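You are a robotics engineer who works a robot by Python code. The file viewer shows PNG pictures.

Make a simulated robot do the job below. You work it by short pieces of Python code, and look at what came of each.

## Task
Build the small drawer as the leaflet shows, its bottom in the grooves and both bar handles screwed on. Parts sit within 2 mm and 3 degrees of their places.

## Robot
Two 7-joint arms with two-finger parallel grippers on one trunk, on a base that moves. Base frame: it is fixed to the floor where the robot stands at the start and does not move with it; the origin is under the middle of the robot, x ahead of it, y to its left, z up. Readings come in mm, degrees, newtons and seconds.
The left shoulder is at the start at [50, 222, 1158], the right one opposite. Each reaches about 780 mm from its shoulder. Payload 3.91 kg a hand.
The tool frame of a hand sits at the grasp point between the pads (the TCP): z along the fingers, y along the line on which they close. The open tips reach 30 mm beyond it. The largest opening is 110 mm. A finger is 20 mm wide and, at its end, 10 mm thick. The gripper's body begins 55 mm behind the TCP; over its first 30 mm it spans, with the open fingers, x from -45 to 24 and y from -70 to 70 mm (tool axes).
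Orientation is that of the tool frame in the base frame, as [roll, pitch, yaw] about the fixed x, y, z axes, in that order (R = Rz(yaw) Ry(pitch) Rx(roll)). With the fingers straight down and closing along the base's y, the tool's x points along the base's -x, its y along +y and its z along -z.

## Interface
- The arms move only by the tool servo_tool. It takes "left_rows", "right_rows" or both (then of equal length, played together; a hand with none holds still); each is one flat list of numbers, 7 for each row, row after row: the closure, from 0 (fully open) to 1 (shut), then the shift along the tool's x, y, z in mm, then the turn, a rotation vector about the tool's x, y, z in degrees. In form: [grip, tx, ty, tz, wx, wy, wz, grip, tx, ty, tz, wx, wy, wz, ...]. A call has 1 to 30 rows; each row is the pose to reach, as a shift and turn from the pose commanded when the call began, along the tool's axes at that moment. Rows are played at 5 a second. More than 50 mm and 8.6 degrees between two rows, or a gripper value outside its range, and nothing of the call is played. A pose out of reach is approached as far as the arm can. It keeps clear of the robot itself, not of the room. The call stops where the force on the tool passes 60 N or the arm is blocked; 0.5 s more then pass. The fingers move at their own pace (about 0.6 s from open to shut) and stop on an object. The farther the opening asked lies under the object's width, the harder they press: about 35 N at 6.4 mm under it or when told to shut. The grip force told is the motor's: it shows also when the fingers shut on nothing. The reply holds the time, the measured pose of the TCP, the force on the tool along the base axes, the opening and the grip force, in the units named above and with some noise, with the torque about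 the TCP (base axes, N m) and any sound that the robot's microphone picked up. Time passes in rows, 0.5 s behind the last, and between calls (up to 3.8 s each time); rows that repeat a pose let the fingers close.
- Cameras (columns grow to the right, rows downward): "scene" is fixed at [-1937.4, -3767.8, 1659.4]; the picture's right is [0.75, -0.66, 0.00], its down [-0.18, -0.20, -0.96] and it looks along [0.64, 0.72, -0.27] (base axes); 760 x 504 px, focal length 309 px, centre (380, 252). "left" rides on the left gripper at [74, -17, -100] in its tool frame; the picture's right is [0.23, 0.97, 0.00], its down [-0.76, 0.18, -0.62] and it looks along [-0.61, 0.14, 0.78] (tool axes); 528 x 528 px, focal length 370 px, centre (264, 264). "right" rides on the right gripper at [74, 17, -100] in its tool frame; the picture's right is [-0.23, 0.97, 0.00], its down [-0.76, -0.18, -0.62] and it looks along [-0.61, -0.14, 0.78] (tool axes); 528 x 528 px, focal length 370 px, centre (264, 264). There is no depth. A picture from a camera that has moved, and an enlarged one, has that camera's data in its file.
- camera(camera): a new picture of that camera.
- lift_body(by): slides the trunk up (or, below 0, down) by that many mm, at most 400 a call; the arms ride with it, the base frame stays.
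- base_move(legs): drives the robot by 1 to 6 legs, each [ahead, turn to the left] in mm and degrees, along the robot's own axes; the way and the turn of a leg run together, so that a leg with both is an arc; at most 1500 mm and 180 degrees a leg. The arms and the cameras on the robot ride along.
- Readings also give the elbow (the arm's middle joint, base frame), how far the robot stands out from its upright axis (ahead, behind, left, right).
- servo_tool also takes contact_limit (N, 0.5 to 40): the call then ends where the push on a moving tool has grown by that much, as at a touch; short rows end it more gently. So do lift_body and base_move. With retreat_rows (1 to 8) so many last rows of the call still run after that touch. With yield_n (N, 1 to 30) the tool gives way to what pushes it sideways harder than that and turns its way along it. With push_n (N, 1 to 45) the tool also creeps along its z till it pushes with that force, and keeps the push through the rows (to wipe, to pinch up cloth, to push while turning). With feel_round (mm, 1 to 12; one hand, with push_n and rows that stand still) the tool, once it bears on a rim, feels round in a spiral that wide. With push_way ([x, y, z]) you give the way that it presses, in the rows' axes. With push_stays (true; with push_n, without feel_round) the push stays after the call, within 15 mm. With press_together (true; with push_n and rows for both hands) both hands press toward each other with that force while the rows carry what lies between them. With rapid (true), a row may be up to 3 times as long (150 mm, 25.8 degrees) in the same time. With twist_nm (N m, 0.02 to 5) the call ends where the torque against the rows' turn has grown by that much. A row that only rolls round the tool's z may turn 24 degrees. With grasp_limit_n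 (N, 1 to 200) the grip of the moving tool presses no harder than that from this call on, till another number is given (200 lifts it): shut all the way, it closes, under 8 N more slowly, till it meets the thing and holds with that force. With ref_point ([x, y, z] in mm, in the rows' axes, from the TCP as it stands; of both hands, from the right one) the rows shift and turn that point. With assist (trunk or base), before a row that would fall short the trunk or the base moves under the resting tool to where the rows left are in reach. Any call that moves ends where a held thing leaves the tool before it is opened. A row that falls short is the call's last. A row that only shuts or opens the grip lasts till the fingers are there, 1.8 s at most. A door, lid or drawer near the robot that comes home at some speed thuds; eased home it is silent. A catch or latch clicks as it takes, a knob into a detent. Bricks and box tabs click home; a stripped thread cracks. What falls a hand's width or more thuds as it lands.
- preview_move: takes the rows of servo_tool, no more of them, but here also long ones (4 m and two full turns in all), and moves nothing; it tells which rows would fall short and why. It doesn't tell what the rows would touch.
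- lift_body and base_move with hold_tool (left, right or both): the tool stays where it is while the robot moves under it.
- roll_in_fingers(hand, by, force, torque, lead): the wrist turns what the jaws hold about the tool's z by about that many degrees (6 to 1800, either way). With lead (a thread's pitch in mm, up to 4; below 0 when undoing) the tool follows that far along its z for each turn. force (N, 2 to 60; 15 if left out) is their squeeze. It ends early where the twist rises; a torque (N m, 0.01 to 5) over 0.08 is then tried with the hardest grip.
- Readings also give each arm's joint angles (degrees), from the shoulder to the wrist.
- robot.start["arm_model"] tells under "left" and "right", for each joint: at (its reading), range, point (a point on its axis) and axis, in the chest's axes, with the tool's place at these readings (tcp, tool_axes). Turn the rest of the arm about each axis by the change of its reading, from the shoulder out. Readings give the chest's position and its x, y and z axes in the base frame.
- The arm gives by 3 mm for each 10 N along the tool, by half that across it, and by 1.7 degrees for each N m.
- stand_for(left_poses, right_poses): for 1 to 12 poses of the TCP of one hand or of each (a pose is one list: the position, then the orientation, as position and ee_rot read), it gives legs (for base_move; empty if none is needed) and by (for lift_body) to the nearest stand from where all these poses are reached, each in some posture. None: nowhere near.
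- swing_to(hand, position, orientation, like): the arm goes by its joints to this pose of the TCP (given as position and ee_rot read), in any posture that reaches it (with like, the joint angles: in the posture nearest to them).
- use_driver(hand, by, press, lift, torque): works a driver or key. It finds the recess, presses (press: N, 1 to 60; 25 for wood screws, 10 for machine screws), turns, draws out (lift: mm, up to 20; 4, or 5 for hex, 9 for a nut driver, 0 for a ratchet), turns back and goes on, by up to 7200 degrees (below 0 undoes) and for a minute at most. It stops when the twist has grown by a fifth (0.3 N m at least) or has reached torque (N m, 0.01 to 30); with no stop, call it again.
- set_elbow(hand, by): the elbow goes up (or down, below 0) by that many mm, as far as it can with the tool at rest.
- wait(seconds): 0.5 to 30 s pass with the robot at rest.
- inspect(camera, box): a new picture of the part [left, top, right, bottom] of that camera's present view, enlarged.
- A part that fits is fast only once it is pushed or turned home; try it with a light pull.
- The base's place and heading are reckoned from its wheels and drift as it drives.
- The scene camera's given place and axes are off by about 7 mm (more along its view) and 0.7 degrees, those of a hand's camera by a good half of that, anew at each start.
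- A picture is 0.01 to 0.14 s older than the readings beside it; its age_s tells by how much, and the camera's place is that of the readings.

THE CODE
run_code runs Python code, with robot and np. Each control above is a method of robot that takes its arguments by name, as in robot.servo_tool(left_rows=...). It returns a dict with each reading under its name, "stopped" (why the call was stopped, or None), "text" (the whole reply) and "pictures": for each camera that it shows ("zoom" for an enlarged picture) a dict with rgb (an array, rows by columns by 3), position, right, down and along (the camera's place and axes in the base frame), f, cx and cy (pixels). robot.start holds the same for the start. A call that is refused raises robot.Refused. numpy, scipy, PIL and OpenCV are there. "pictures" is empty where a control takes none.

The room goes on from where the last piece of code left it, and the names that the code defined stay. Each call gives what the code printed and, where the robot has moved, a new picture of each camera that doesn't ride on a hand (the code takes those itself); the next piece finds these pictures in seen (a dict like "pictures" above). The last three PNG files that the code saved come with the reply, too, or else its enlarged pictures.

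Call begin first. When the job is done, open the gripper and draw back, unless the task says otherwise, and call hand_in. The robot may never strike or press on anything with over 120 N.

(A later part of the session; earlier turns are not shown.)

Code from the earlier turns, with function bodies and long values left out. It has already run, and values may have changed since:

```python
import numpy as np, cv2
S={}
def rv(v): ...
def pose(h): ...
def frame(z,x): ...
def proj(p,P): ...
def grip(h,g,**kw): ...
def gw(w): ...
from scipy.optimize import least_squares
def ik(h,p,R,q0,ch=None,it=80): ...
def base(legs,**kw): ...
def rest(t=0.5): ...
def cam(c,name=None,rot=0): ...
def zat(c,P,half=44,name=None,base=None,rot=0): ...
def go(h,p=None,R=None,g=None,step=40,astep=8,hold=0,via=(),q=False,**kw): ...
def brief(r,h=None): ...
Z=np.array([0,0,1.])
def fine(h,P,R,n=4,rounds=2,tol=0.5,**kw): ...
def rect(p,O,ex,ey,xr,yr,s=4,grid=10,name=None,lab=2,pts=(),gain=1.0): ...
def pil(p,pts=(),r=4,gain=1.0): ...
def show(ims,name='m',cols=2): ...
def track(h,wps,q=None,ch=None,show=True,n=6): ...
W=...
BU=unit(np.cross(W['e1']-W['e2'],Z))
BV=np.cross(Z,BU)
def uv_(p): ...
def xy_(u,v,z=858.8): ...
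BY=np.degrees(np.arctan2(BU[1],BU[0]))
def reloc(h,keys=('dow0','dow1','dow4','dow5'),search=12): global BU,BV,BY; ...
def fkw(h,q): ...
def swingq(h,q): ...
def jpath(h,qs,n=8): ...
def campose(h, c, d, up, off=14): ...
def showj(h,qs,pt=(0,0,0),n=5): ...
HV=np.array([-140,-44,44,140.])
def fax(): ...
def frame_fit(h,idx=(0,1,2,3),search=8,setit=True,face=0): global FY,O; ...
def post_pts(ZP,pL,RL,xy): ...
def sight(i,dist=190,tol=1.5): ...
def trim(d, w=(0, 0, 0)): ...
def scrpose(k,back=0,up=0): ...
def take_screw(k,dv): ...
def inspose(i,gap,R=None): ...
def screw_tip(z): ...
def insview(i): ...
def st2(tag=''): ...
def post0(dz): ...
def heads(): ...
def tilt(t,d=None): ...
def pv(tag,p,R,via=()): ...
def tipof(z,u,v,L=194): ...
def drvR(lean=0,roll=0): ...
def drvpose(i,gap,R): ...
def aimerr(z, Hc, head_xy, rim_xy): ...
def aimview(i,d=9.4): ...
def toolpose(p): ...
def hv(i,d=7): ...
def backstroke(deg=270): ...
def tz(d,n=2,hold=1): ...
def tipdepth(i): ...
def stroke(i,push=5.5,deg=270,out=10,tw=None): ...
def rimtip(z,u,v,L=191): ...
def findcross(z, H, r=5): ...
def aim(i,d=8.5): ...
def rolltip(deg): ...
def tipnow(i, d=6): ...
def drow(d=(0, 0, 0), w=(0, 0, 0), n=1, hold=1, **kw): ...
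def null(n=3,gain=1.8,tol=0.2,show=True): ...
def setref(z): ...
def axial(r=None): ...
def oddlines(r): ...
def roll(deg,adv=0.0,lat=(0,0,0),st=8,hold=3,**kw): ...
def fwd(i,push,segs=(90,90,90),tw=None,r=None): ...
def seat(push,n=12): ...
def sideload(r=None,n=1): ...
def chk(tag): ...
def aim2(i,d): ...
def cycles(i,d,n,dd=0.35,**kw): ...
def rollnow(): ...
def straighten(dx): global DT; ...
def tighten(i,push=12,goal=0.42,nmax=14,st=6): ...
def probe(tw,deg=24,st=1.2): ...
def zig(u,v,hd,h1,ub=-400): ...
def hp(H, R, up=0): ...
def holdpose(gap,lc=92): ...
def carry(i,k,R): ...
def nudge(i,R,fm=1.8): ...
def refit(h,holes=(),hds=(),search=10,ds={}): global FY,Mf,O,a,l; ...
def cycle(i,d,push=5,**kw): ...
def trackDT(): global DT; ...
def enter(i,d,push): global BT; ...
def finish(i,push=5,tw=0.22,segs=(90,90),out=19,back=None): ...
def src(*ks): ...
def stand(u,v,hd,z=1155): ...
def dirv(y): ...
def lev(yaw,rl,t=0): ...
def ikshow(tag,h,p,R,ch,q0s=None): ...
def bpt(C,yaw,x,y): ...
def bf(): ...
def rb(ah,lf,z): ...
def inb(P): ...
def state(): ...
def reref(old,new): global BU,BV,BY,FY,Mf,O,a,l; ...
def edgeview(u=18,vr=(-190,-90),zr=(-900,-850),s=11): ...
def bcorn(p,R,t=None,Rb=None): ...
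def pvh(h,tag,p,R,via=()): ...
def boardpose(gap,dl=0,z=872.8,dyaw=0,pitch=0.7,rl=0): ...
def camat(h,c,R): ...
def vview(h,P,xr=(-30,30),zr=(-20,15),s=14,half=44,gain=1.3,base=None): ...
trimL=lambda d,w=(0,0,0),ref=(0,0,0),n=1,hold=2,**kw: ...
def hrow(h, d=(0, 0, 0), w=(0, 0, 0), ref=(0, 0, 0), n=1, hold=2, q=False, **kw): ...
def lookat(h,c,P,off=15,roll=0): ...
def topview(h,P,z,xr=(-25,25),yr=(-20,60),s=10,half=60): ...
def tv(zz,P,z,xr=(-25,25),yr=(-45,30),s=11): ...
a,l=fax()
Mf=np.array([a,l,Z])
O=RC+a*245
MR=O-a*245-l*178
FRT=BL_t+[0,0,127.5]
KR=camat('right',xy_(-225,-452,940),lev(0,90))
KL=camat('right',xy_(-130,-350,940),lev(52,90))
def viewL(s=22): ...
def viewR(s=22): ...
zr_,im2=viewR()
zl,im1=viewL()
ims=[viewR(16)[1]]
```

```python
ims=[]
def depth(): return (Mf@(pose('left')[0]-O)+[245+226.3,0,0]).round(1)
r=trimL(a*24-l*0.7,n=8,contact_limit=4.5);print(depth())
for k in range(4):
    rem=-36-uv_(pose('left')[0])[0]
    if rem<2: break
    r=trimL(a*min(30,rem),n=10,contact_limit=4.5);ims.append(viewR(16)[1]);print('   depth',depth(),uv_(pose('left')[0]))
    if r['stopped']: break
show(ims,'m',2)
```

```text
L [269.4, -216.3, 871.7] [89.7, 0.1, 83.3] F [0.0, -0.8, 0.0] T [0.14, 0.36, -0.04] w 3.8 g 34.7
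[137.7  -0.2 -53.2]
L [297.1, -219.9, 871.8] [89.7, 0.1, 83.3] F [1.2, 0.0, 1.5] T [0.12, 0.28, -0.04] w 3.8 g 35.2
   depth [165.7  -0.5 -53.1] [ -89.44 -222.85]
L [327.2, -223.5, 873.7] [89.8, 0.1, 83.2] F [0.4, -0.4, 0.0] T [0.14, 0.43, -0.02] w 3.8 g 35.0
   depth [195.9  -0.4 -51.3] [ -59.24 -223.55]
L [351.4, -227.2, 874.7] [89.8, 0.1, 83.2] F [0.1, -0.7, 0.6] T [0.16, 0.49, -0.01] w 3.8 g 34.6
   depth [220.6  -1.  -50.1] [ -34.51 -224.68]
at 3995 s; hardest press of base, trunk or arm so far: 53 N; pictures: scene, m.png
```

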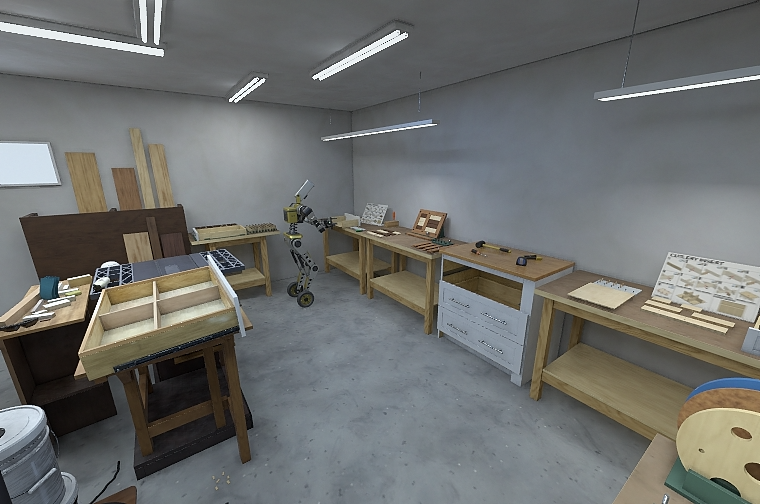

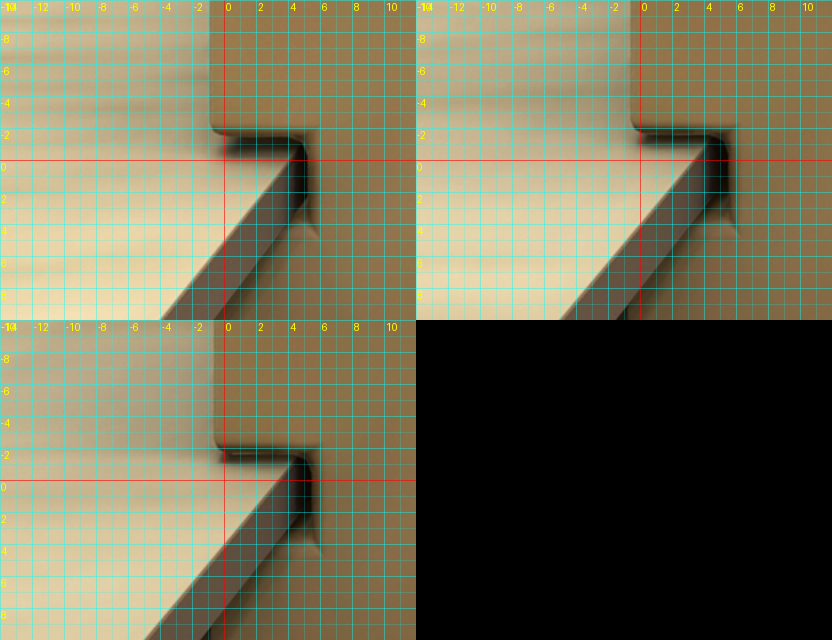

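```python
trimL(-a*5-Z*1.5,n=2)
grip('left',gw(14))
trimL(-a*70,n=5)
grip('left',1.0)
trimL(Z*4,n=1)
d0=depth();print(d0)
r=trimL(a*38,n=14,contact_limit=3.5);print(depth(), 'rear edge at a',(Mf@(pose('left')[0]-O))[0]+31.5+245)
rest();z=zat('right',MR,70);pr=cam('right',name='r0')
show([rect(z,MR,-l,-Z,(-30,20),(-15,20),16,1,lab=5)],'m',1)
```

```text
L [345.1, -225.0, 873.8] [89.7, 0.2, 83.2] F [0.4, -0.3, -0.2] T [0.22, 0.41, -0.01] w 3.8 g 34.6
L [345.0, -224.8, 874.1] [89.1, 0.2, 83.2] F [0.5, 0.1, -0.8] T [-0.01, -0.01, -0.02] w 13.7 g 0.1
L [274.3, -216.0, 873.6] [89.2, 0.2, 83.2] F [-0.6, 0.0, 0.3] T [0.01, -0.03, -0.03] w 13.7 g 0.1
L [274.3, -216.2, 873.7] [89.2, 0.2, 83.2] F [0.1, -0.2, -0.5] T [0.0, 0.0, 0.0] w 0.2 g 27.3
L [276.2, -216.3, 878.6] [89.2, 0.2, 83.2] F [-0.6, -0.9, -0.5] T [0.0, 0.0, -0.03] w 0.2 g 27.3
[144.5   0.6 -46.3]
L [298.7, -219.0, 878.5] [89.2, 0.2, 83.2] F [-0.3, 0.4, -0.4] T [0.02, 0.0, -0.02] w 0.2 g 27.3
   >> stopped in row 10 (left hand): the force on the tool changed by as much as was asked; the commanded pose now lies on the row's line, as far along as the tool got
[167.1   0.6 -46.4] rear edge at a -27.65308003086642
at 4004 s; hardest press of base, trunk or arm so far: 53 N; pictures: scene, r0.png, m.png
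```

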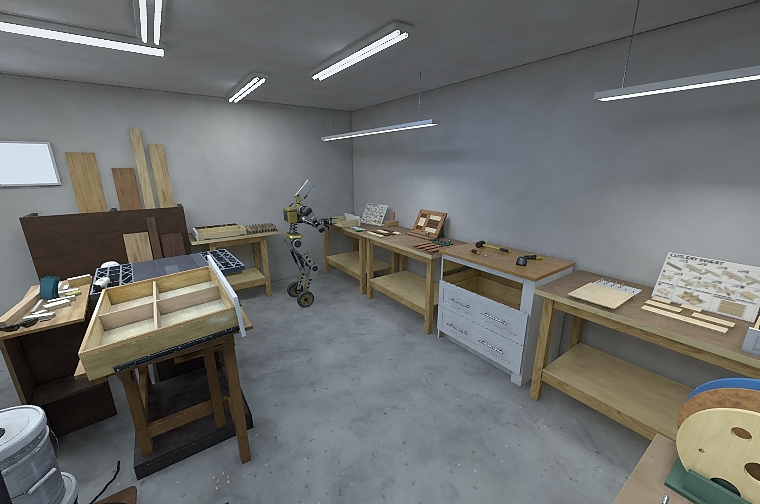

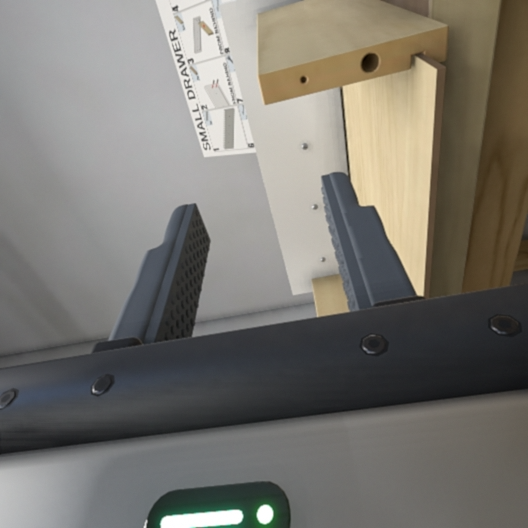

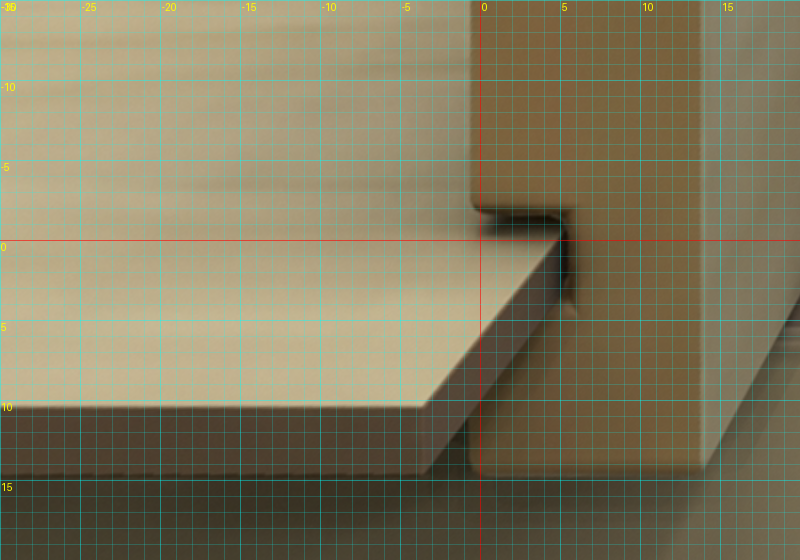

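```python
def redge(): return round((Mf@(pose('left')[0]-O))[0]+31.5+245,1)
ims=[]
for k in range(3):
    r=trimL(a*9,n=6,hold=3);print(redge(),Mf@np.array(r.get('left_mean force',r['left_force'])))
    z=zat('right',MR,70);ims.append(rect(z,MR,-l,-Z,(-20,20),(-12,18),14,1,lab=5))
    if a@r['left_force']<-6: break
show(ims,'m',3)
```

```text
L [307.1, -220.4, 878.3] [89.1, 0.2, 83.2] F [-1.5, 0.7, 1.2] T [0.0, -0.07, 0.01] w 0.2 g 26.9
-19.1 [-1.61 -0.11  0.32]
L [317.2, -220.9, 879.7] [89.1, 0.2, 83.2] F [-1.2, -0.6, 0.9] T [-0.02, 0.01, 0.0] w 0.2 g 27.0
-9.1 [-0.93 -0.55  0.6 ]
L [323.7, -221.9, 879.7] [89.1, 0.3, 83.3] F [-4.5, 1.5, 2.6] T [0.0, -0.05, 0.01] w 0.2 g 26.7
-2.5 [-4.29  0.51  2.09]
at 4009 s; hardest press of base, trunk or arm so far: 53 N; pictures: scene, m.png
```

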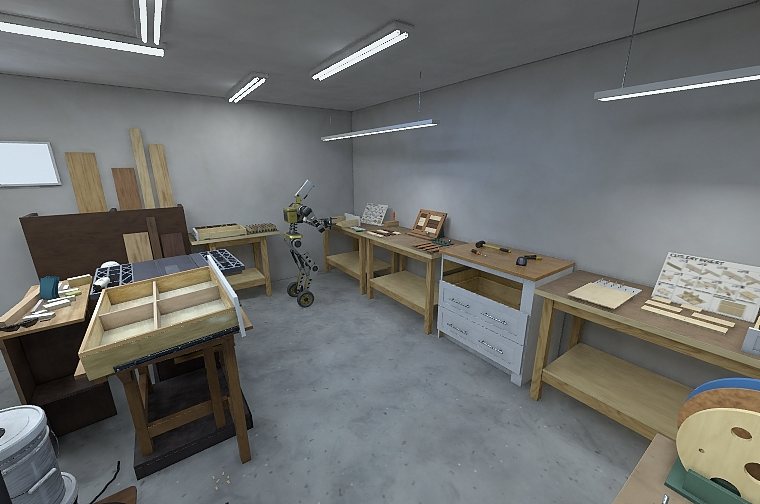

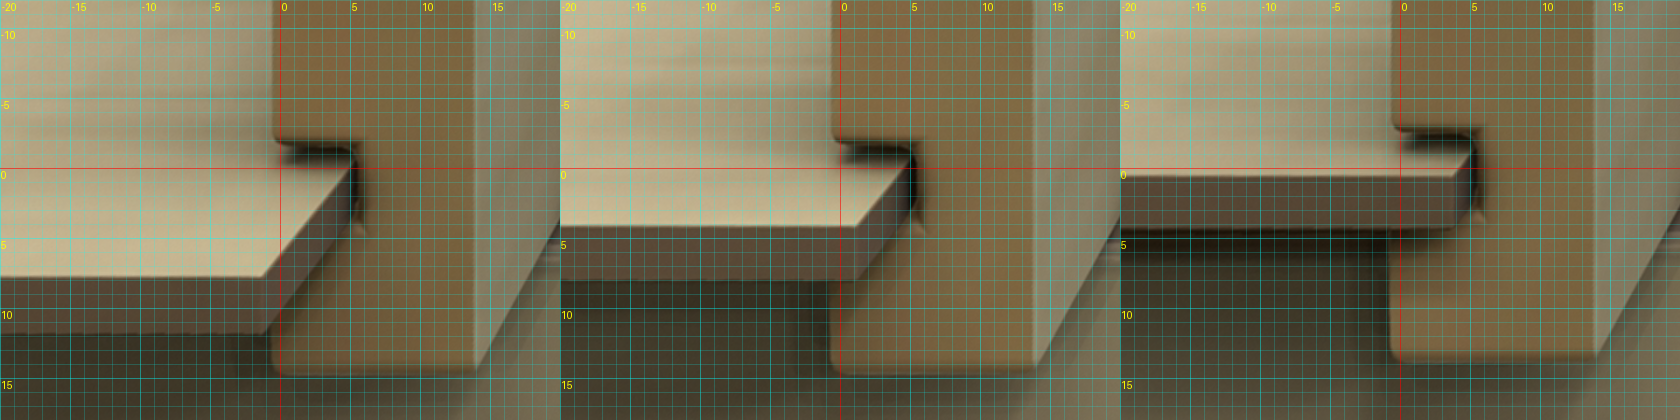

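```python
for k in range(3):
    r=trimL(a*26,n=8,hold=1,contact_limit=9);print(redge(),uv_(pose('left')[0]))
    if r['stopped']: break
moved=redge()+4.5
trimL(-a*30,n=3)
O=O+a*moved;MR=O-a*245-l*178;ML=O-a*245+l*178;MR[2]=ML[2]=874;print(uv_(O),moved)
pr=cam('right',name='r0');state()
```

```text
L [349.8, -226.4, 879.6] [89.1, 0.4, 83.4] F [-5.0, 1.8, 0.2] T [0.02, -0.01, 0.02] w 0.2 g 27.2
24.0 [ -36.36 -224.26]
L [351.1, -226.6, 878.1] [89.2, 0.4, 83.3] F [-0.6, -0.1, 0.5] T [-0.03, -0.02, -0.02] w 0.2 g 27.8
   >> stopped in row 3 (left hand): the force on the tool changed by as much as was asked; the commanded pose now lies on the row's line, as far along as the tool got
25.3 [ -35.05 -224.33]
L [322.7, -221.2, 877.9] [89.2, 0.3, 83.2] F [-0.8, -0.3, -0.3] T [-0.01, -0.01, -0.02] w 0.2 g 27.8
[ 245.9  -230.57] 29.8
base uv [-673. -469.] hd -1.7 chest 1158 out [632.0, 293.0, 488.0, 293.0]
  left tcp uv [ -63.8 -221.7] 877.9 rel [602. 265. 878.] elbow rel [198. 416. 986.] q [39, 45, -70, 84, -58, -45, 32]
  right tcp uv [-125.  -377.7] 956.8 rel [545. 108. 957.] elbow rel [ 240. -163.  938.] q [39, -8, -67, 76, -53, -67, -9]
at 4014 s; hardest press of base, trunk or arm so far: 53 N; pictures: scene, r0.png
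```

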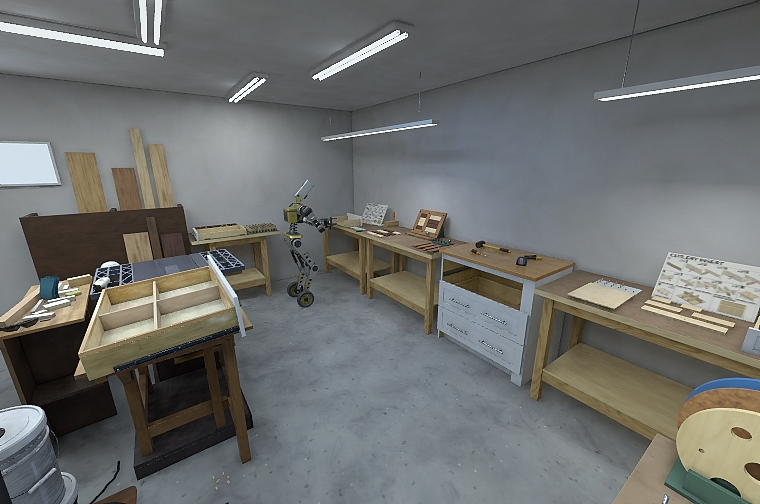

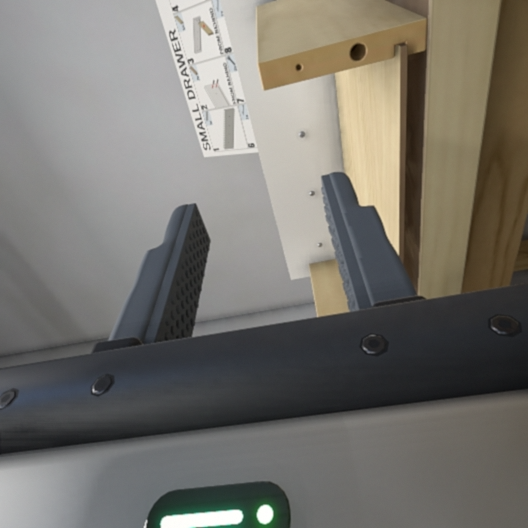

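```python
E3=lookat('right',xy_(-110,-400,1200),xy_(230,-260,880),off=14)
V=(pose('right')[0]+Z*70-BV*30,lev(5,45,15))
track('right',[V,E3]);print(uv_(E3[0]),E3[0][2])
go('right',*E3,via=[V],g=gw(100))
pr=cam('right',name='r0')
show([rect(pr,xy_(0,0,875),-BV,-BU,(-20,520),(-450,60),1.8,10,lab=5)],'m',1)
```

```text
[ 244. -400. 1027.] m18 [ 52.   1. -66.  95. -18. -79. -71.] [ -45. -651.  983.]
    [ 308. -362. 1089.] m24 [  79.    1.  -71.   76.   26.  -62. -126.] [   8. -655. 1106.]
[ -65.21 -363.17] 1088.6349321583718
R [306.7, -361.7, 1087.6] [179.6, -62.5, 17.5] F [0.3, -0.2, 0.4] T [0.0, 0.0, 0.03] w 99.7 g 0.1
at 4017 s; hardest press of base, trunk or arm so far: 53 N; pictures: scene, r0.png, m.png
```

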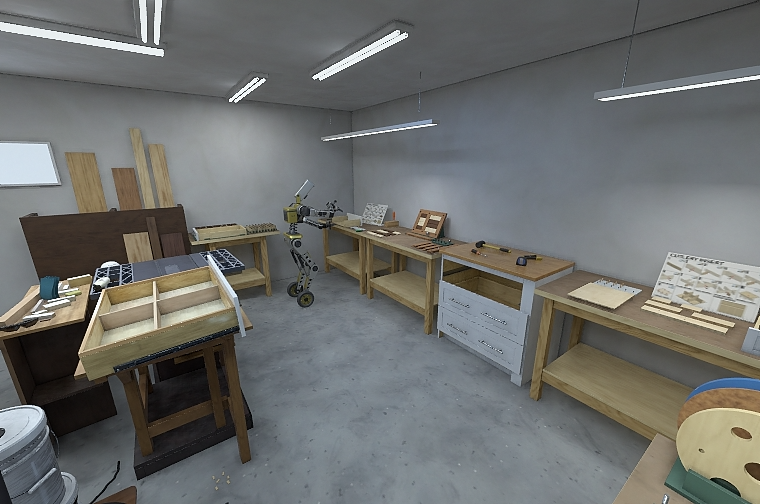

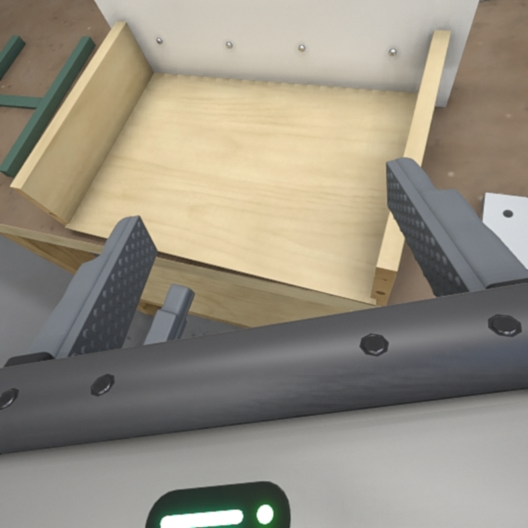

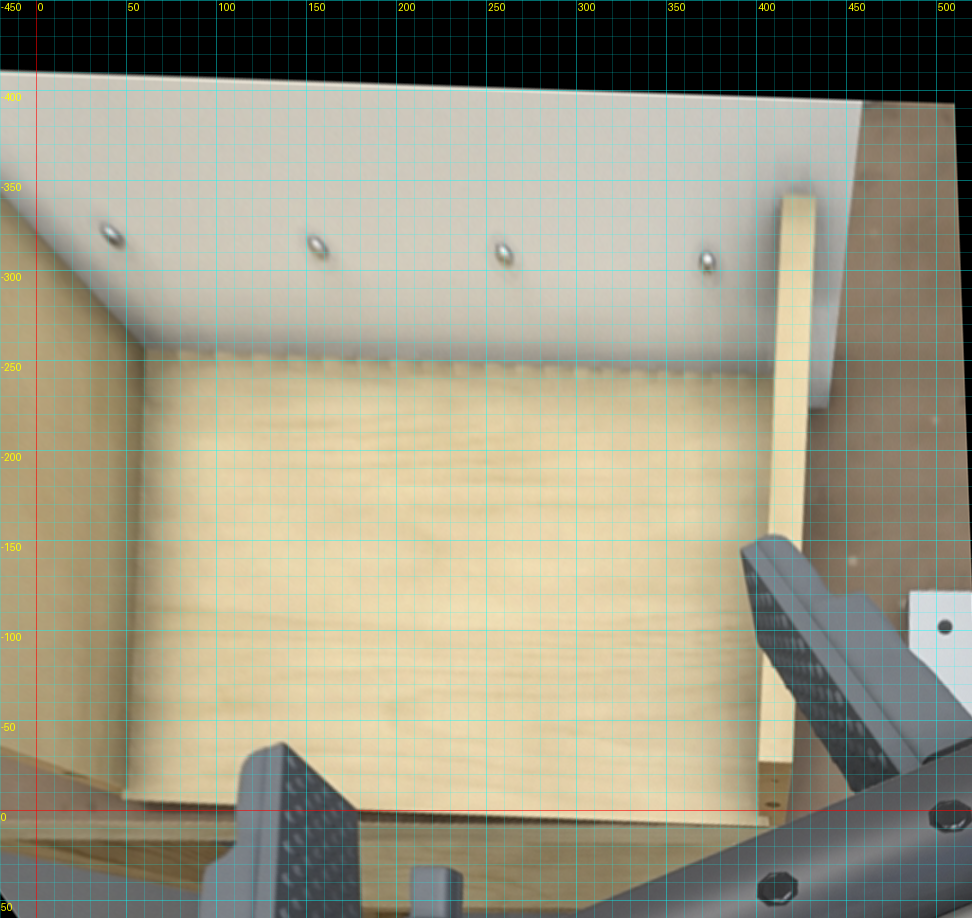

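```python
trimL(a*26,n=4);
for k in range(5):
    r=trimL(a*11,n=6,hold=2,contact_limit=14);print(uv_(pose('left')[0]),Mf@np.array(r.get('left_mean force',r['left_force'])))
    if r['stopped']: break
pr=cam('right',name='r0')
```

```text
L [347.9, -225.8, 879.3] [89.1, 0.3, 83.2] F [0.0, -0.2, 0.3] T [-0.01, 0.0, 0.01] w 0.2 g 27.5
L [355.7, -225.8, 877.6] [89.2, 0.3, 83.1] F [-6.6, 0.7, 1.5] T [-0.01, 0.01, -0.03] w 0.2 g 27.4
[ -30.55 -223.09] [-6.61 -0.09  1.24]
L [366.3, -227.8, 877.5] [89.2, 0.4, 83.2] F [-6.3, 1.5, 1.0] T [0.01, 0.0, 0.0] w 0.2 g 26.7
[ -19.8  -224.06] [-6.71  0.42  0.94]
L [377.2, -228.8, 878.3] [89.2, 0.3, 83.0] F [-5.4, 1.0, 1.8] T [-0.01, -0.06, -0.03] w 0.2 g 27.1
[  -8.86 -224.01] [-6.83 -0.34  2.4 ]
L [389.3, -231.5, 878.0] [89.3, 0.3, 83.1] F [-6.0, 0.6, -0.1] T [0.04, 0.03, -0.01] w 0.2 g 27.1
[   3.44 -225.54] [-5.69  0.3   0.33]
L [400.4, -230.9, 878.1] [89.3, 0.3, 83.1] F [-4.7, 1.1, -0.1] T [-0.01, 0.05, -0.03] w 0.2 g 26.9
[  14.44 -223.87] [-4.86  0.37 -0.07]
at 4027 s; hardest press of base, trunk or arm so far: 53 N; pictures: scene, r0.png
```

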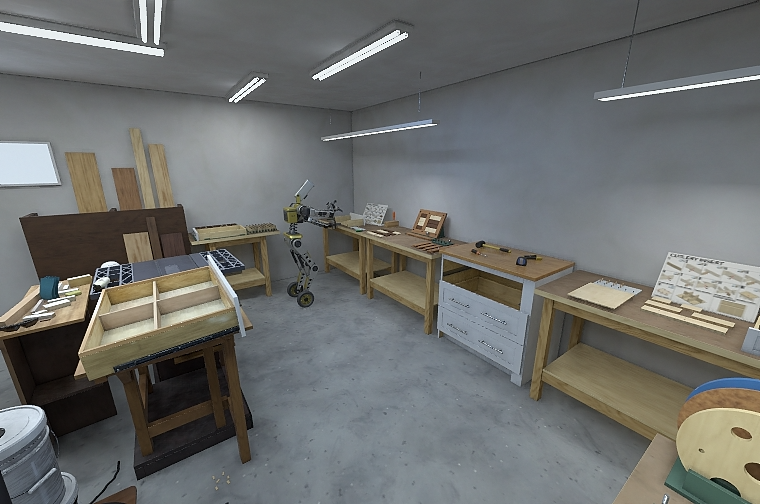

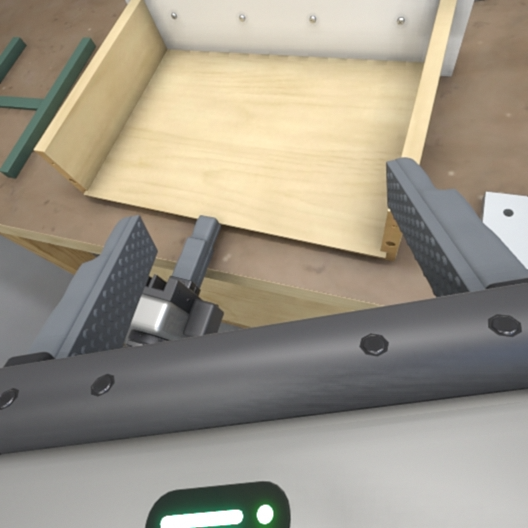

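```python
moved=redge()+4.5
O=O+a*moved;FY=BY-2.4;a,l=fax();Mf=np.array([a,l,Z]);print(uv_(O))
trimL(-a*60,n=3);go('left',pose('left')[0]+Z*120,lev(-5,-60,10))
def hole(s,z=894.8): 
    P=O-a*245+l*182.5*s;P[2]=z;return P
NEG=([30,50,-90,120,-60,-70,-60],[60,30,-80,100,10,-70,-110],[100,30,-90,90,90,-80,-140]);POS=([105,55,-105,105,-80,80,35],[100,20,-90,70,-80,90,0])
for st_ in ((-400,-300,-20),(-380,-280,-25),(-420,-330,-15)):
    ch=stand(*st_);print(st_)
    ikshow('pick','right',xy_(106,-590,909),frame(-Z,BU),ch,NEG)
    ikshow('ins','right',hole(-1)-a*75,tilt(0),ch,NEG)
    ikshow('back','left',hole(-1,915)+a*95,tilt(75),ch,POS)
```

```text
[ 295.29 -231.78]
L [342.5, -225.6, 876.4] [89.3, 0.3, 83.1] F [0.1, 1.0, -0.7] T [0.01, -0.02, 0.01] w 0.2 g 27.4
L [343.2, -225.6, 996.7] [101.6, -29.6, 73.9] F [1.1, 0.5, -0.4] T [-0.04, -0.03, -0.03] w 0.2 g 26.9
(-400, -300, -20)
pick right 
     m12 [  88.   13.  -98.   53.   93.  -82. -160.] elbow uv [-169. -670.] 1139
     m12 [  87.   13.  -97.   53.   93.  -82. -160.] elbow uv [-169. -671.] 1138
     m12 [  80.   13.  -81.   53.   78.  -89. -160.] elbow uv [-172. -669.] 1106
ins right 
     m31 [ 37.  21. -98. 113. -56. -79. -87.] elbow uv [-300. -669.] 927
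     m31 [ 33.  22. -93. 113. -58. -75. -89.] elbow uv [-316. -665.] 917
     m21 [  56.   16. -117.  113.  -45.  -94.  -74.] elbow uv [-228. -667.] 985
back left 
     m40 [  92.   19. -104.   80. -101.   75.   81.] elbow uv [  20. -132.] 1160
     m37 [  96.   18. -110.   80.  -96.   70.   82.] elbow uv [  19. -138.] 1180
(-380, -280, -25)
pick right 
     m9 [  87.   10.  -97.   52.   93.  -82. -163.] elbow uv [-173. -655.] 1138
     m9 [  88.   10.  -99.   52.   94.  -81. -163.] elbow uv [-172. -655.] 1141
     m9 [  80.   10.  -82.   52.   79.  -89. -163.] elbow uv [-176. -653.] 1108
ins right 
     m29 [ 36.  23. -98. 115. -58. -74. -87.] elbow uv [-322. -662.] 927
     m29 [ 33.  24. -95. 115. -59. -72. -88.] elbow uv [-333. -658.] 919
     m27 [  54.   18. -116.  115.  -49.  -88.  -76.] elbow uv [-254. -667.] 978
back left 
     m39 [  93.   24. -105.   87. -102.   76.   89.] elbow uv [  56. -126.] 1163
     m36 [  97.   22. -111.   87.  -97.   71.   90.] elbow uv [  54. -132.] 1184
(-420, -330, -15)
pick right 
     m16 [  87.   15.  -96.   55.   92.  -82. -156.] elbow uv [-162. -690.] 1136
     m16 [  87.   15.  -97.   55.   93.  -82. -156.] elbow uv [-162. -690.] 1139
     m16 [  79.   15.  -80.   55.   77.  -90. -156.] elbow uv [-166. -688.] 1103
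ins right 
     m35 [ 33.  18. -92. 109. -58. -79. -90.] elbow uv [-297. -671.] 913
     m31 [ 39.  18. -98. 109. -54. -84. -87.] elbow uv [-276. -674.] 927
     m15 [  59.   12. -118.  109.  -39. -100.  -72.] elbow uv [-201. -663.] 995
back left 
     m39 [  91.   16. -103.   74. -100.   73.   74.] elbow uv [ -16. -143.] 1157
     m37 [  95.   15. -110.   74.  -95.   69.   74.] elbow uv [ -17. -148.] 1175
at 4030 s; hardest press of base, trunk or arm so far: 53 N; pictures: scene
```

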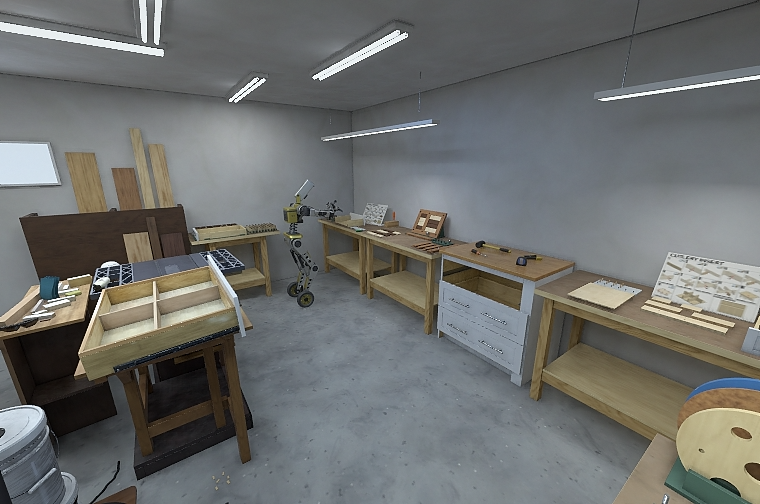

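```python
h0=bf()[3]
TRr=(rb(470,-190,1060),lev(h0+10,0,55));track('right',[TRr]);go('right',*TRr,g=gw(24))
q,ok,el=ik('left',rb(470,150,1100),lev(h0-10,0,65),[100,45,-100,110,-95,75,60]);print(ok,q.round(0))
for p,R in jpath('left',[q],5): print(inb(p),uv_(p).round(0))
swingq('left',q);grip('left',gw(40));state()
def legs_to(u,v,hd):
    x0,y0,h0=S['robot x, y, heading'];T=xy_(u,v);d=np.hypot(T[0]-x0,T[1]-y0);an=np.degrees(np.arctan2(T[1]-y0,T[0]-x0));w=lambda x:(x+180)%360-180
    if abs(w(an-h0))>90: an+=180;d=-d
    return [[0,round(float(w(an-h0)),1)],[round(float(d),1),0],[0,round(float(w(hd+BY-an)),1)]]
print(legs_to(-390,-320,-15))
```

```text
[ 135. -656. 1060.] m22 [  72.   52.  -56.  122.   62.  -91. -129.] [-126. -882. 1108.]
R [137.5, -656.6, 1061.4] [-180.0, -34.6, 3.3] F [-0.2, 0.5, -0.2] T [0.02, 0.02, 0.0] w 23.9 g 0.0
True [111.  45. -94. 111. -93.  81.  57.]
[ 602.  147. 1082.] [ -67. -340.]
[ 539.   65. 1113.] [-132. -420.]
[ 482.   42. 1099.] [-190. -441.]
[ 461.   78. 1080.] [-210. -405.]
[ 470.  150. 1100.] [-199. -333.]
L [177.3, -318.4, 1100.6] [-179.9, -25.0, -17.0] F [-0.3, 0.2, 0.0] T [-0.04, 0.0, 0.01] w 0.2 g 27.0
  q [109.4, 44.9, -91.7, 111.4, -93.9, 82.6, 57.6]
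L [177.3, -318.3, 1100.6] [-180.0, -25.0, -17.5] F [-0.1, -1.2, 0.2] T [0.03, 0.0, -0.01] w 39.8 g 0.1
base uv [-673. -469.] hd -1.7 chest 1162 out [515.0, 293.0, 478.0, 518.0]
  left tcp uv [-199.2 -332.3] 1100.6 rel [ 470.  151. 1101.] elbow rel [ 260.  420. 1234.] q [109, 45, -92, 111, -94, 82, 57]
  right tcp uv [-205.4 -672.4] 1060.6 rel [ 473. -189. 1061.] elbow rel [ 241. -447. 1118.] q [73, 53, -59, 122, 63, -89, -129]
[[0, 29.5], [319.9, 0], [0, -42.8]]
at 4036 s; hardest press of base, trunk or arm so far: 53 N; pictures: scene
```

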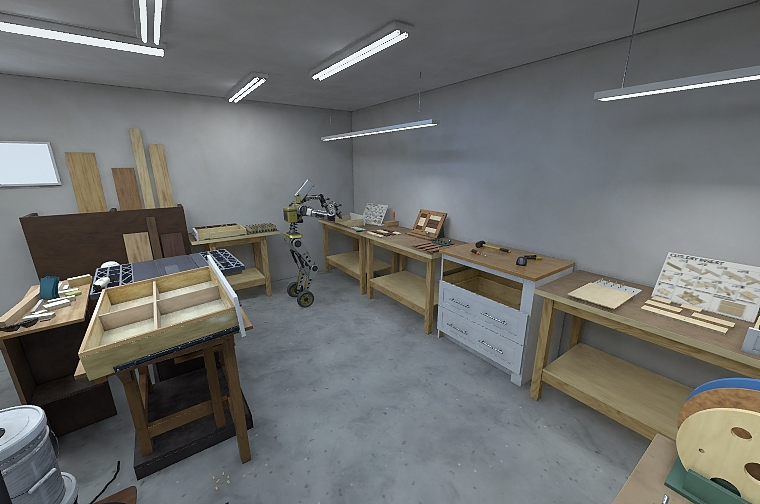

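```python
base(legs_to(-390,-320,-15));state()
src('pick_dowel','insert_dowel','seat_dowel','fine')
RDP=frame(-Z,dirv(-20))
T=(xy_(90,-600,1000),lev(-15,0,62));track('right',[T]);go('right',*T)
pr=cam('right',name='r0')
```

```text
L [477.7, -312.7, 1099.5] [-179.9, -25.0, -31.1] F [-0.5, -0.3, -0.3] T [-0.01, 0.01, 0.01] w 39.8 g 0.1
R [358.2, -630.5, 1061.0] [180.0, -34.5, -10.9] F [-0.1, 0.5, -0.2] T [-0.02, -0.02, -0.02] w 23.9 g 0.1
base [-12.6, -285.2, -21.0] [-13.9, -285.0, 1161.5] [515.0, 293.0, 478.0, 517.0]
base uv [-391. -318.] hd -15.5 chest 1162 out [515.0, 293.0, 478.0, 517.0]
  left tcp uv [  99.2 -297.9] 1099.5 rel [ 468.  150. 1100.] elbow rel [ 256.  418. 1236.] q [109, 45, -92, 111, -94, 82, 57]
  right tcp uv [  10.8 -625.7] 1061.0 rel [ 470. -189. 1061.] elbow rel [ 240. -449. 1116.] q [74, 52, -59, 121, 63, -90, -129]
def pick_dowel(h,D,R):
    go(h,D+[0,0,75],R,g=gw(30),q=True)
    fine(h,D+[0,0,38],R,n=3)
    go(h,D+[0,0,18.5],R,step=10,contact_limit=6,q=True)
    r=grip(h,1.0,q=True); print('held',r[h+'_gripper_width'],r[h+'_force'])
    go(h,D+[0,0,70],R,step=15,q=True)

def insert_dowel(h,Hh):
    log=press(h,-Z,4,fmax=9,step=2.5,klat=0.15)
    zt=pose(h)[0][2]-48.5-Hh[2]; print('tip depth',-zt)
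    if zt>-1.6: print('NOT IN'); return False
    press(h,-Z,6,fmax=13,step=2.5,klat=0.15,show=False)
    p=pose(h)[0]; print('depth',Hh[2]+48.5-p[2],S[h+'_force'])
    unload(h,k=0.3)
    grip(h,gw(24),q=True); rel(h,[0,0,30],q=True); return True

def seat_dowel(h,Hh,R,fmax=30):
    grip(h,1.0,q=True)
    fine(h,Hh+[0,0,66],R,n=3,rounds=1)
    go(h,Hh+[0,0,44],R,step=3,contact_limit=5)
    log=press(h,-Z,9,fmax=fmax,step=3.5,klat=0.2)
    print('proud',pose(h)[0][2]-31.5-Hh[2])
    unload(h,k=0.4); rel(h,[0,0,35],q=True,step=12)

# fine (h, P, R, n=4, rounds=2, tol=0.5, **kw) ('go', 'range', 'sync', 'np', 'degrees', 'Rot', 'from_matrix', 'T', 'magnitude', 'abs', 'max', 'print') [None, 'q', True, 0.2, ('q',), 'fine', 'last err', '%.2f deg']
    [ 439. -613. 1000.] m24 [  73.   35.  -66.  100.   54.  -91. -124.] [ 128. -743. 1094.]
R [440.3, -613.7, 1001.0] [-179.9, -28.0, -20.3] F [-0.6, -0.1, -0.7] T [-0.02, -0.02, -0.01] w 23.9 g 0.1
at 4043 s; hardest press of base, trunk or arm so far: 53 N; pictures: scene, r0.png
```

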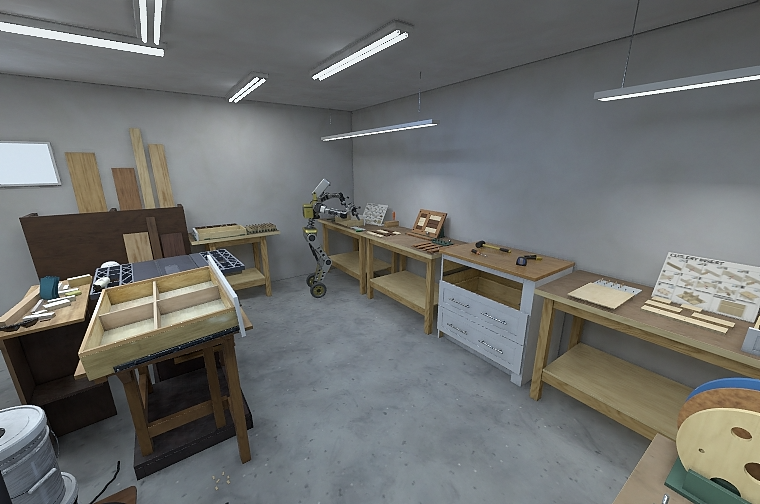

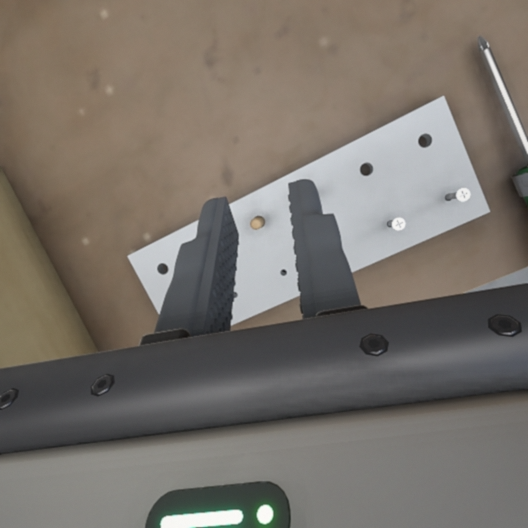

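```python
def reloc2(h,**kw):
    global O,FY,a,l,Mf
    uo=uv_(O);fy=FY-BY;reloc(h,**kw);O=xy_(uo[0],uo[1],O[2]);FY=BY+fy;a,l=fax();Mf=np.array([a,l,Z])
reloc2('right',keys=('dow0','dow1','dow5'),search=16)
D=W['dow3'].copy();RDP=frame(-Z,dirv(-25))
z=zat('right',D,30);ims=[rect(z,D,-BV,-BU,(-12,12),(-12,12),16,1,lab=4)]
track('right',[(D+Z*75,RDP),(D+Z*19,RDP)])
go('right',D+Z*75,RDP,g=gw(30));fine('right',D+Z*40,RDP,n=3)
def inhand(h,P=(0,0,40),xr=(-14,14),yr=(-14,14),s=16,half=50):
    # picture laid on the tool's x-y plane at tool z = P[2]; right = +y, down = -x
    rest();p,R=pose(h);z=zat(h,p+R@np.array(P,float),half);p,R=toolpose(z)
    return z,rect(z,p+R@np.array(P,float),R[:,1],-R[:,0],xr,yr,s,1,lab=4)
ims.append(inhand('right',(0,0,40))[1]);show(ims,'m')
```

```text
reloc 3 [-7.1   5.36] -0.11 deg res 0.14
    [ 450. -599.  964.] m13 [  76.   21.  -66.   70.   70. -102. -126.] [ 182. -692. 1098.]
    [ 450. -599.  908.] m19 [  71.   21.  -68.   68.   67.  -96. -127.] [ 176. -689. 1073.]
R [450.5, -597.8, 964.3] [-179.9, 0.2, -30.6] F [-0.7, -0.5, 0.4] T [0.02, 0.0, -0.01] w 30.0 g 0.0
fine right last err [-0.23  0.27 -0.27] 0.03 deg
at 4049 s; hardest press of base, trunk or arm so far: 53 N; pictures: scene, m.png
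```

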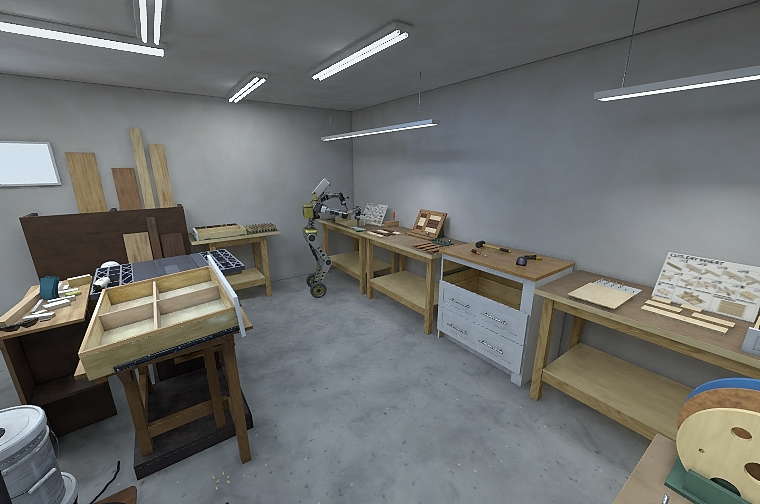

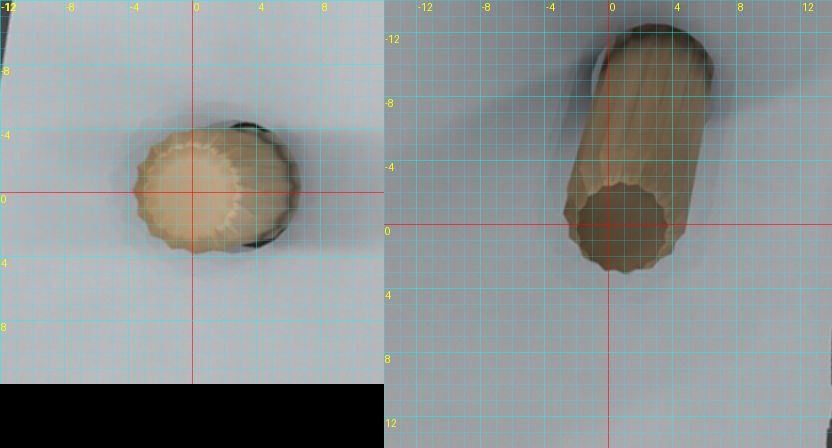

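```python
go('right',D+RDP[:,1]*0.8+Z*18.5,RDP,step=10,contact_limit=6)
grip('right',1.0,grasp_limit_n=18);r=grip('right',1.0,grasp_limit_n=200)
go('right',D+Z*90,RDP,step=15)
DL=48.5
V1=(xy_(20,-540,980),lev(-12,0,50));V2=(hole(-1)-a*(DL+45)+Z*35,tilt(8));T=(hole(-1)-a*(DL+35),tilt(0))
track('right',[V1,V2,T]);pvh('right','x',*T,via=[V1,V2])
go('right',*V2,via=[V1]);go('right',*T,contact_limit=4);state()
pr=cam('right',name='r0')
```

```text
R [448.7, -600.4, 908.0] [-180.0, 0.0, -30.6] F [0.8, -0.6, 0.1] T [0.02, 0.03, 0.02] w 30.0 g 0.0
R [448.9, -600.0, 908.1] [-179.9, 0.0, -30.6] F [1.0, 0.2, 0.1] T [0.0, 0.02, 0.01] w 6.4 g 30.8
R [448.9, -600.0, 908.1] [-179.9, 0.0, -30.6] F [0.5, -0.2, -0.2] T [-0.01, -0.03, 0.01] w 6.4 g 30.5
R [449.2, -601.9, 980.4] [-179.9, 0.0, -30.6] F [-0.5, -1.1, -0.8] T [-0.01, -0.02, -0.02] w 6.4 g 30.8
    [ 369. -541.  980.] m15 [  67.   38.  -73.  126.   37.  -94. -105.] [ 109. -748. 1069.]
    [ 312. -394.  930.] m10 [  52.   17. -111.  126.  -39. -103.  -87.] [ 138. -656.  977.]
    [ 322. -396.  895.] m15 [  49.   16. -116.  114.  -50. -100.  -79.] [ 131. -649.  966.]
x : every row is in reach
R [309.7, -395.7, 929.9] [-179.9, -82.2, -8.3] F [0.7, 0.2, 0.6] T [0.0, 0.0, -0.01] w 6.4 g 30.6
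R [323.8, -395.7, 894.9] [-100.9, -89.8, -87.0] F [-0.4, 0.8, -0.2] T [0.0, -0.01, 0.01] w 6.4 g 30.7
base uv [-384. -323.] hd -15.5 chest 1163 out [515.0, 293.0, 478.0, 355.0]
  left tcp uv [ 106.2 -302.9] 1100.0 rel [ 467.  151. 1100.] elbow rel [ 257.  422. 1234.] q [109, 45, -92, 111, -94, 82, 57]
  right tcp uv [ -38.8 -400.2] 894.9 rel [354.  18. 895.] elbow rel [ 260. -293.  964.] q [48, 17, -114, 114, -51, -98, -79]
at 4058 s; hardest press of base, trunk or arm so far: 53 N; pictures: scene, r0.png
```

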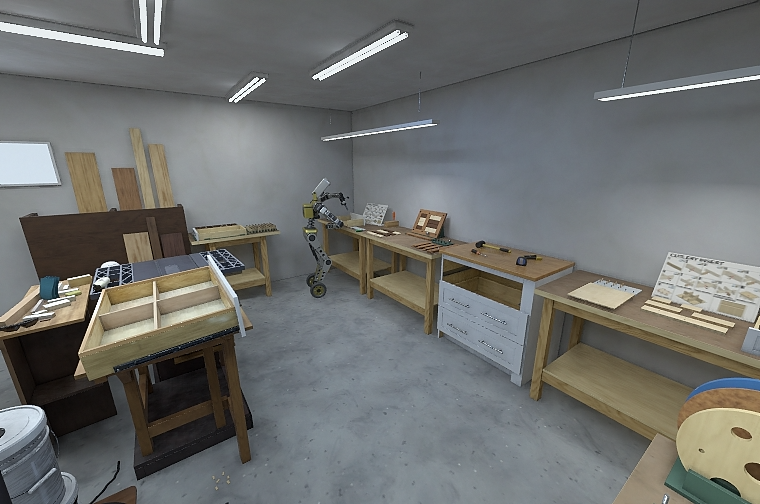

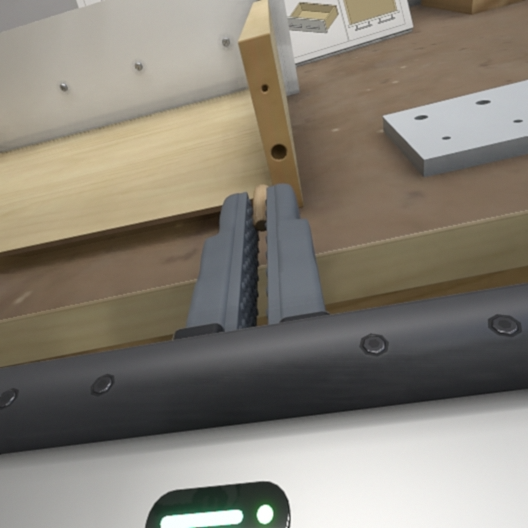

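```python
ZD,ZP_=-30.4,1.7   # dowel hole, pilot hole height relative to O
def fobs(h,sides=(),hds=(),search=8,b=None,face=-245,pil_only=False):
    rest();b=cam(h);obs=[]
    for s in sides:
        for dz,rr in (((ZD,4.2),(ZP_,1.7)) if not pil_only else ((ZP_,1.7),)):
            t=np.array([face,182.5*s,dz]);P=O+Mf.T@t;u,v=proj(b,P)
            if 8<u<520 and 8<v<300:
                z=zat(h,P,base=b);im=rect(z,P,-l,-Z,(-search,search),(-search,search),12,1000,lab=1000)
                Q=blobplane(z,P,rr,search)
                if Q is not None: obs.append((t,z,proj(z,Q),0.08))
    for i in hds:
        t=np.array([-2.7,HV[i],0]);P=O+Mf.T@t;u,v=proj(b,P)
        if 10<u<518 and 10<v<300:
            z=zat(h,P,30,base=b);q_,x_,y_,th=findcross(z,P,8)
            if q_>0.5: obs.append((t,z,proj(z,P-l*x_-Z*y_),0.3))
    return obs
def planeimg(z,P,ex,ey,r,s):
    g=(np.arange(int(2*r*s))+0.5)/s-r;X,Y=np.meshgrid(g,g);Q=P+X[...,None]*ex+Y[...,None]*ey
    d=Q-z['position'];zz=d@z['along'];U=z['cx']+z['f']*(d@z['right'])/zz;V=z['cy']+z['f']*(d@z['down'])/zz
    u0,v0=proj(z,P);d0=P-z['position'];U+=u0-(z['cx']+z['f']*(d0@z['right'])/(d0@z['along']));V+=v0-(z['cy']+z['f']*(d0@z['down'])/(d0@z['along']))
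    return cv2.remap(np.asarray(z['rgb']).astype(np.float32),(U-0.5).astype(np.float32),(V-0.5).astype(np.float32),cv2.INTER_LINEAR,borderMode=cv2.BORDER_REPLICATE),g
def blobplane(z,P,rr,search,ex=None,ey=None,s=10):
    ex=-l if ex is None else ex;ey=-Z if ey is None else ey
    im,g=planeimg(z,P,ex,ey,search+rr+2.5,s);G=np.log(im.mean(2)+25)
    n=int((rr+1.6)*s);yy,xx=np.mgrid[-n:n+1,-n:n+1];d=np.hypot(xx,yy)/s
    ins=(d<rr)&(d>rr-1.2);out=(d>rr+0.2)&(d<rr+1.4)
    K=(out/out.sum()-ins/ins.sum()).astype(np.float32);res=cv2.filter2D(G,-1,K);m=np.abs(g)<=search;res[~m,:]=-9;res[:,~m]=-9
    j,i=np.unravel_index(np.argmax(res),res.shape)
    if res[j,i]<0.12: return None
    return P+ex*g[i]+ey*g[j]
def ffit(obs,zs=0.7,ys=1.5):
    global O,FY,a,l,Mf
    def res(x):
        R=rv([0,0,x[3]]);out=[]
        for t,z,uv,sg in obs:
            P=x[:3]+R@t;out+=list((proj(z,P)-uv)*((P-z['position'])@z['along'])/z['f']/sg)
        return np.r_[out,(x[2]-925)/zs,(x[3]-FY)/ys,(x[:2]-O[:2])/10]
    s=least_squares(res,np.r_[O,FY]);sd=np.sqrt(np.diag(np.linalg.inv(s.jac.T@s.jac)))
    O=s.x[:3].copy();FY=s.x[3];a,l=fax();Mf=np.array([a,l,Z]);print('frame n=%d'%len(obs),s.x.round(2),'sd',sd.round(2),'uv',uv_(O).round(1),'yaw %.2f'%(FY-BY),'res',np.abs(s.fun[:-4]).max().round(1))
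def hole(s,dz=None): return O-a*245+l*182.5*s+Z*(ZD if dz is None else dz)
obs=fobs('right',(-1,),(0,1,2),search=9);ffit(obs)
z=zat('right',hole(-1)+Z*12,60);im=rect(z,hole(-1),-l,-Z,(-16,16),(-40,25),12,1,lab=4)
GB=hole(-1)+a*95+Z*22;RG=tilt(75)
track('left',[(GB+Z*80,RG),(GB,RG)]);go('left',GB+Z*80,RG)
pl=cam('left');show([im,pil(pl)],'m')
```

```text
frame n=2 [ 672.99 -266.93  925.53   -7.38] sd [3.11 5.45 0.2  1.17] uv [ 296.1 -237.8] yaw -1.75 res 0.2
    [ 501. -429.  997.] m33 [ 98.  16. -98.  81. -96.  82.  79.] [ 404. -138. 1200.]
    [ 501. -429.  917.] m36 [  91.   15. -103.   79. -102.   75.   81.] [ 405. -144. 1161.]
L [503.0, -429.2, 997.0] [-179.9, -14.9, -7.3] F [-0.1, 0.8, 0.5] T [0.02, 0.01, -0.05] w 39.8 g 0.2
at 4060 s; hardest press of base, trunk or arm so far: 53 N; pictures: scene, m.png
```

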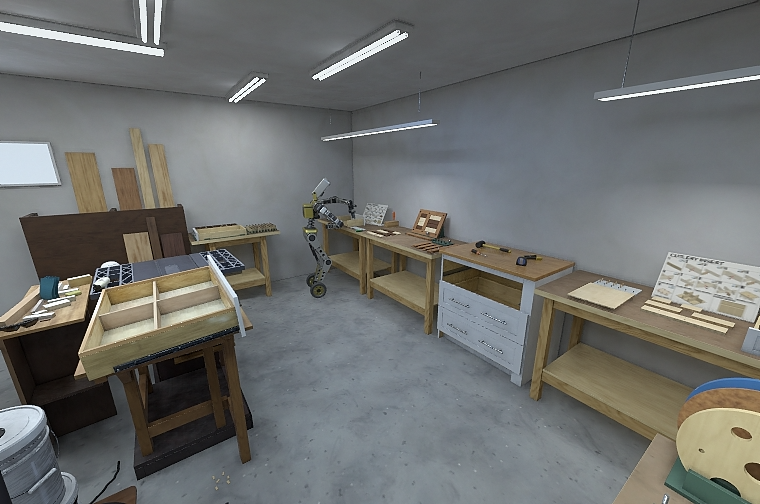

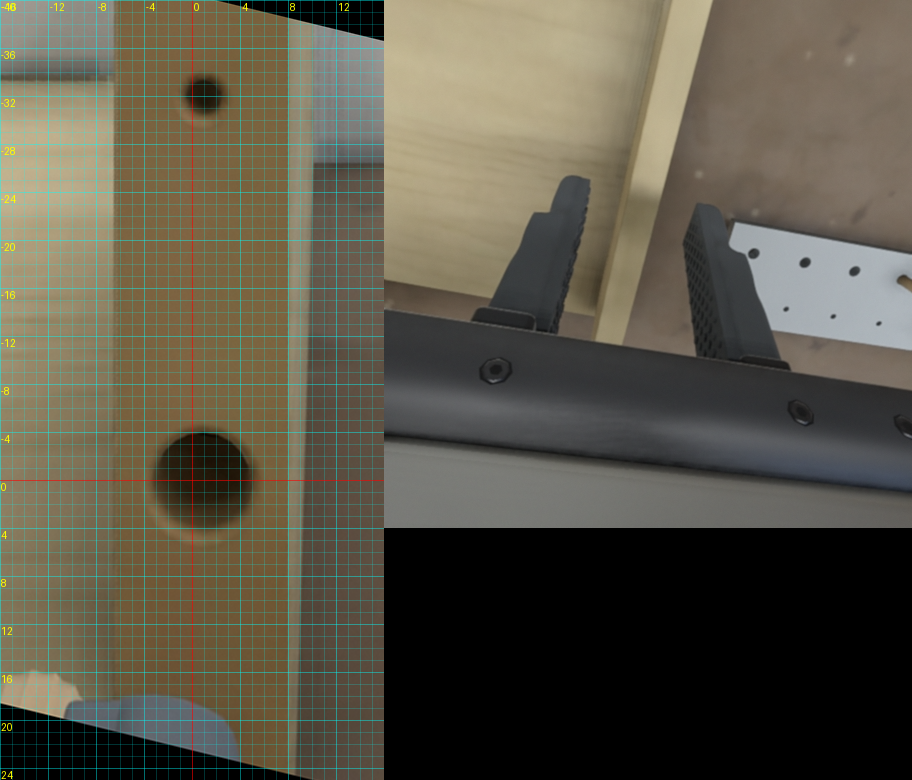

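```python
Q=hole(-1);Q[2]=949.2
im=rect(pl,Q,-l,-a,(-25,25),(-200,-30),5,5,lab=2);show([im],'m',1)
```

```text
at 4060 s; hardest press of base, trunk or arm so far: 53 N; pictures: m.png
```

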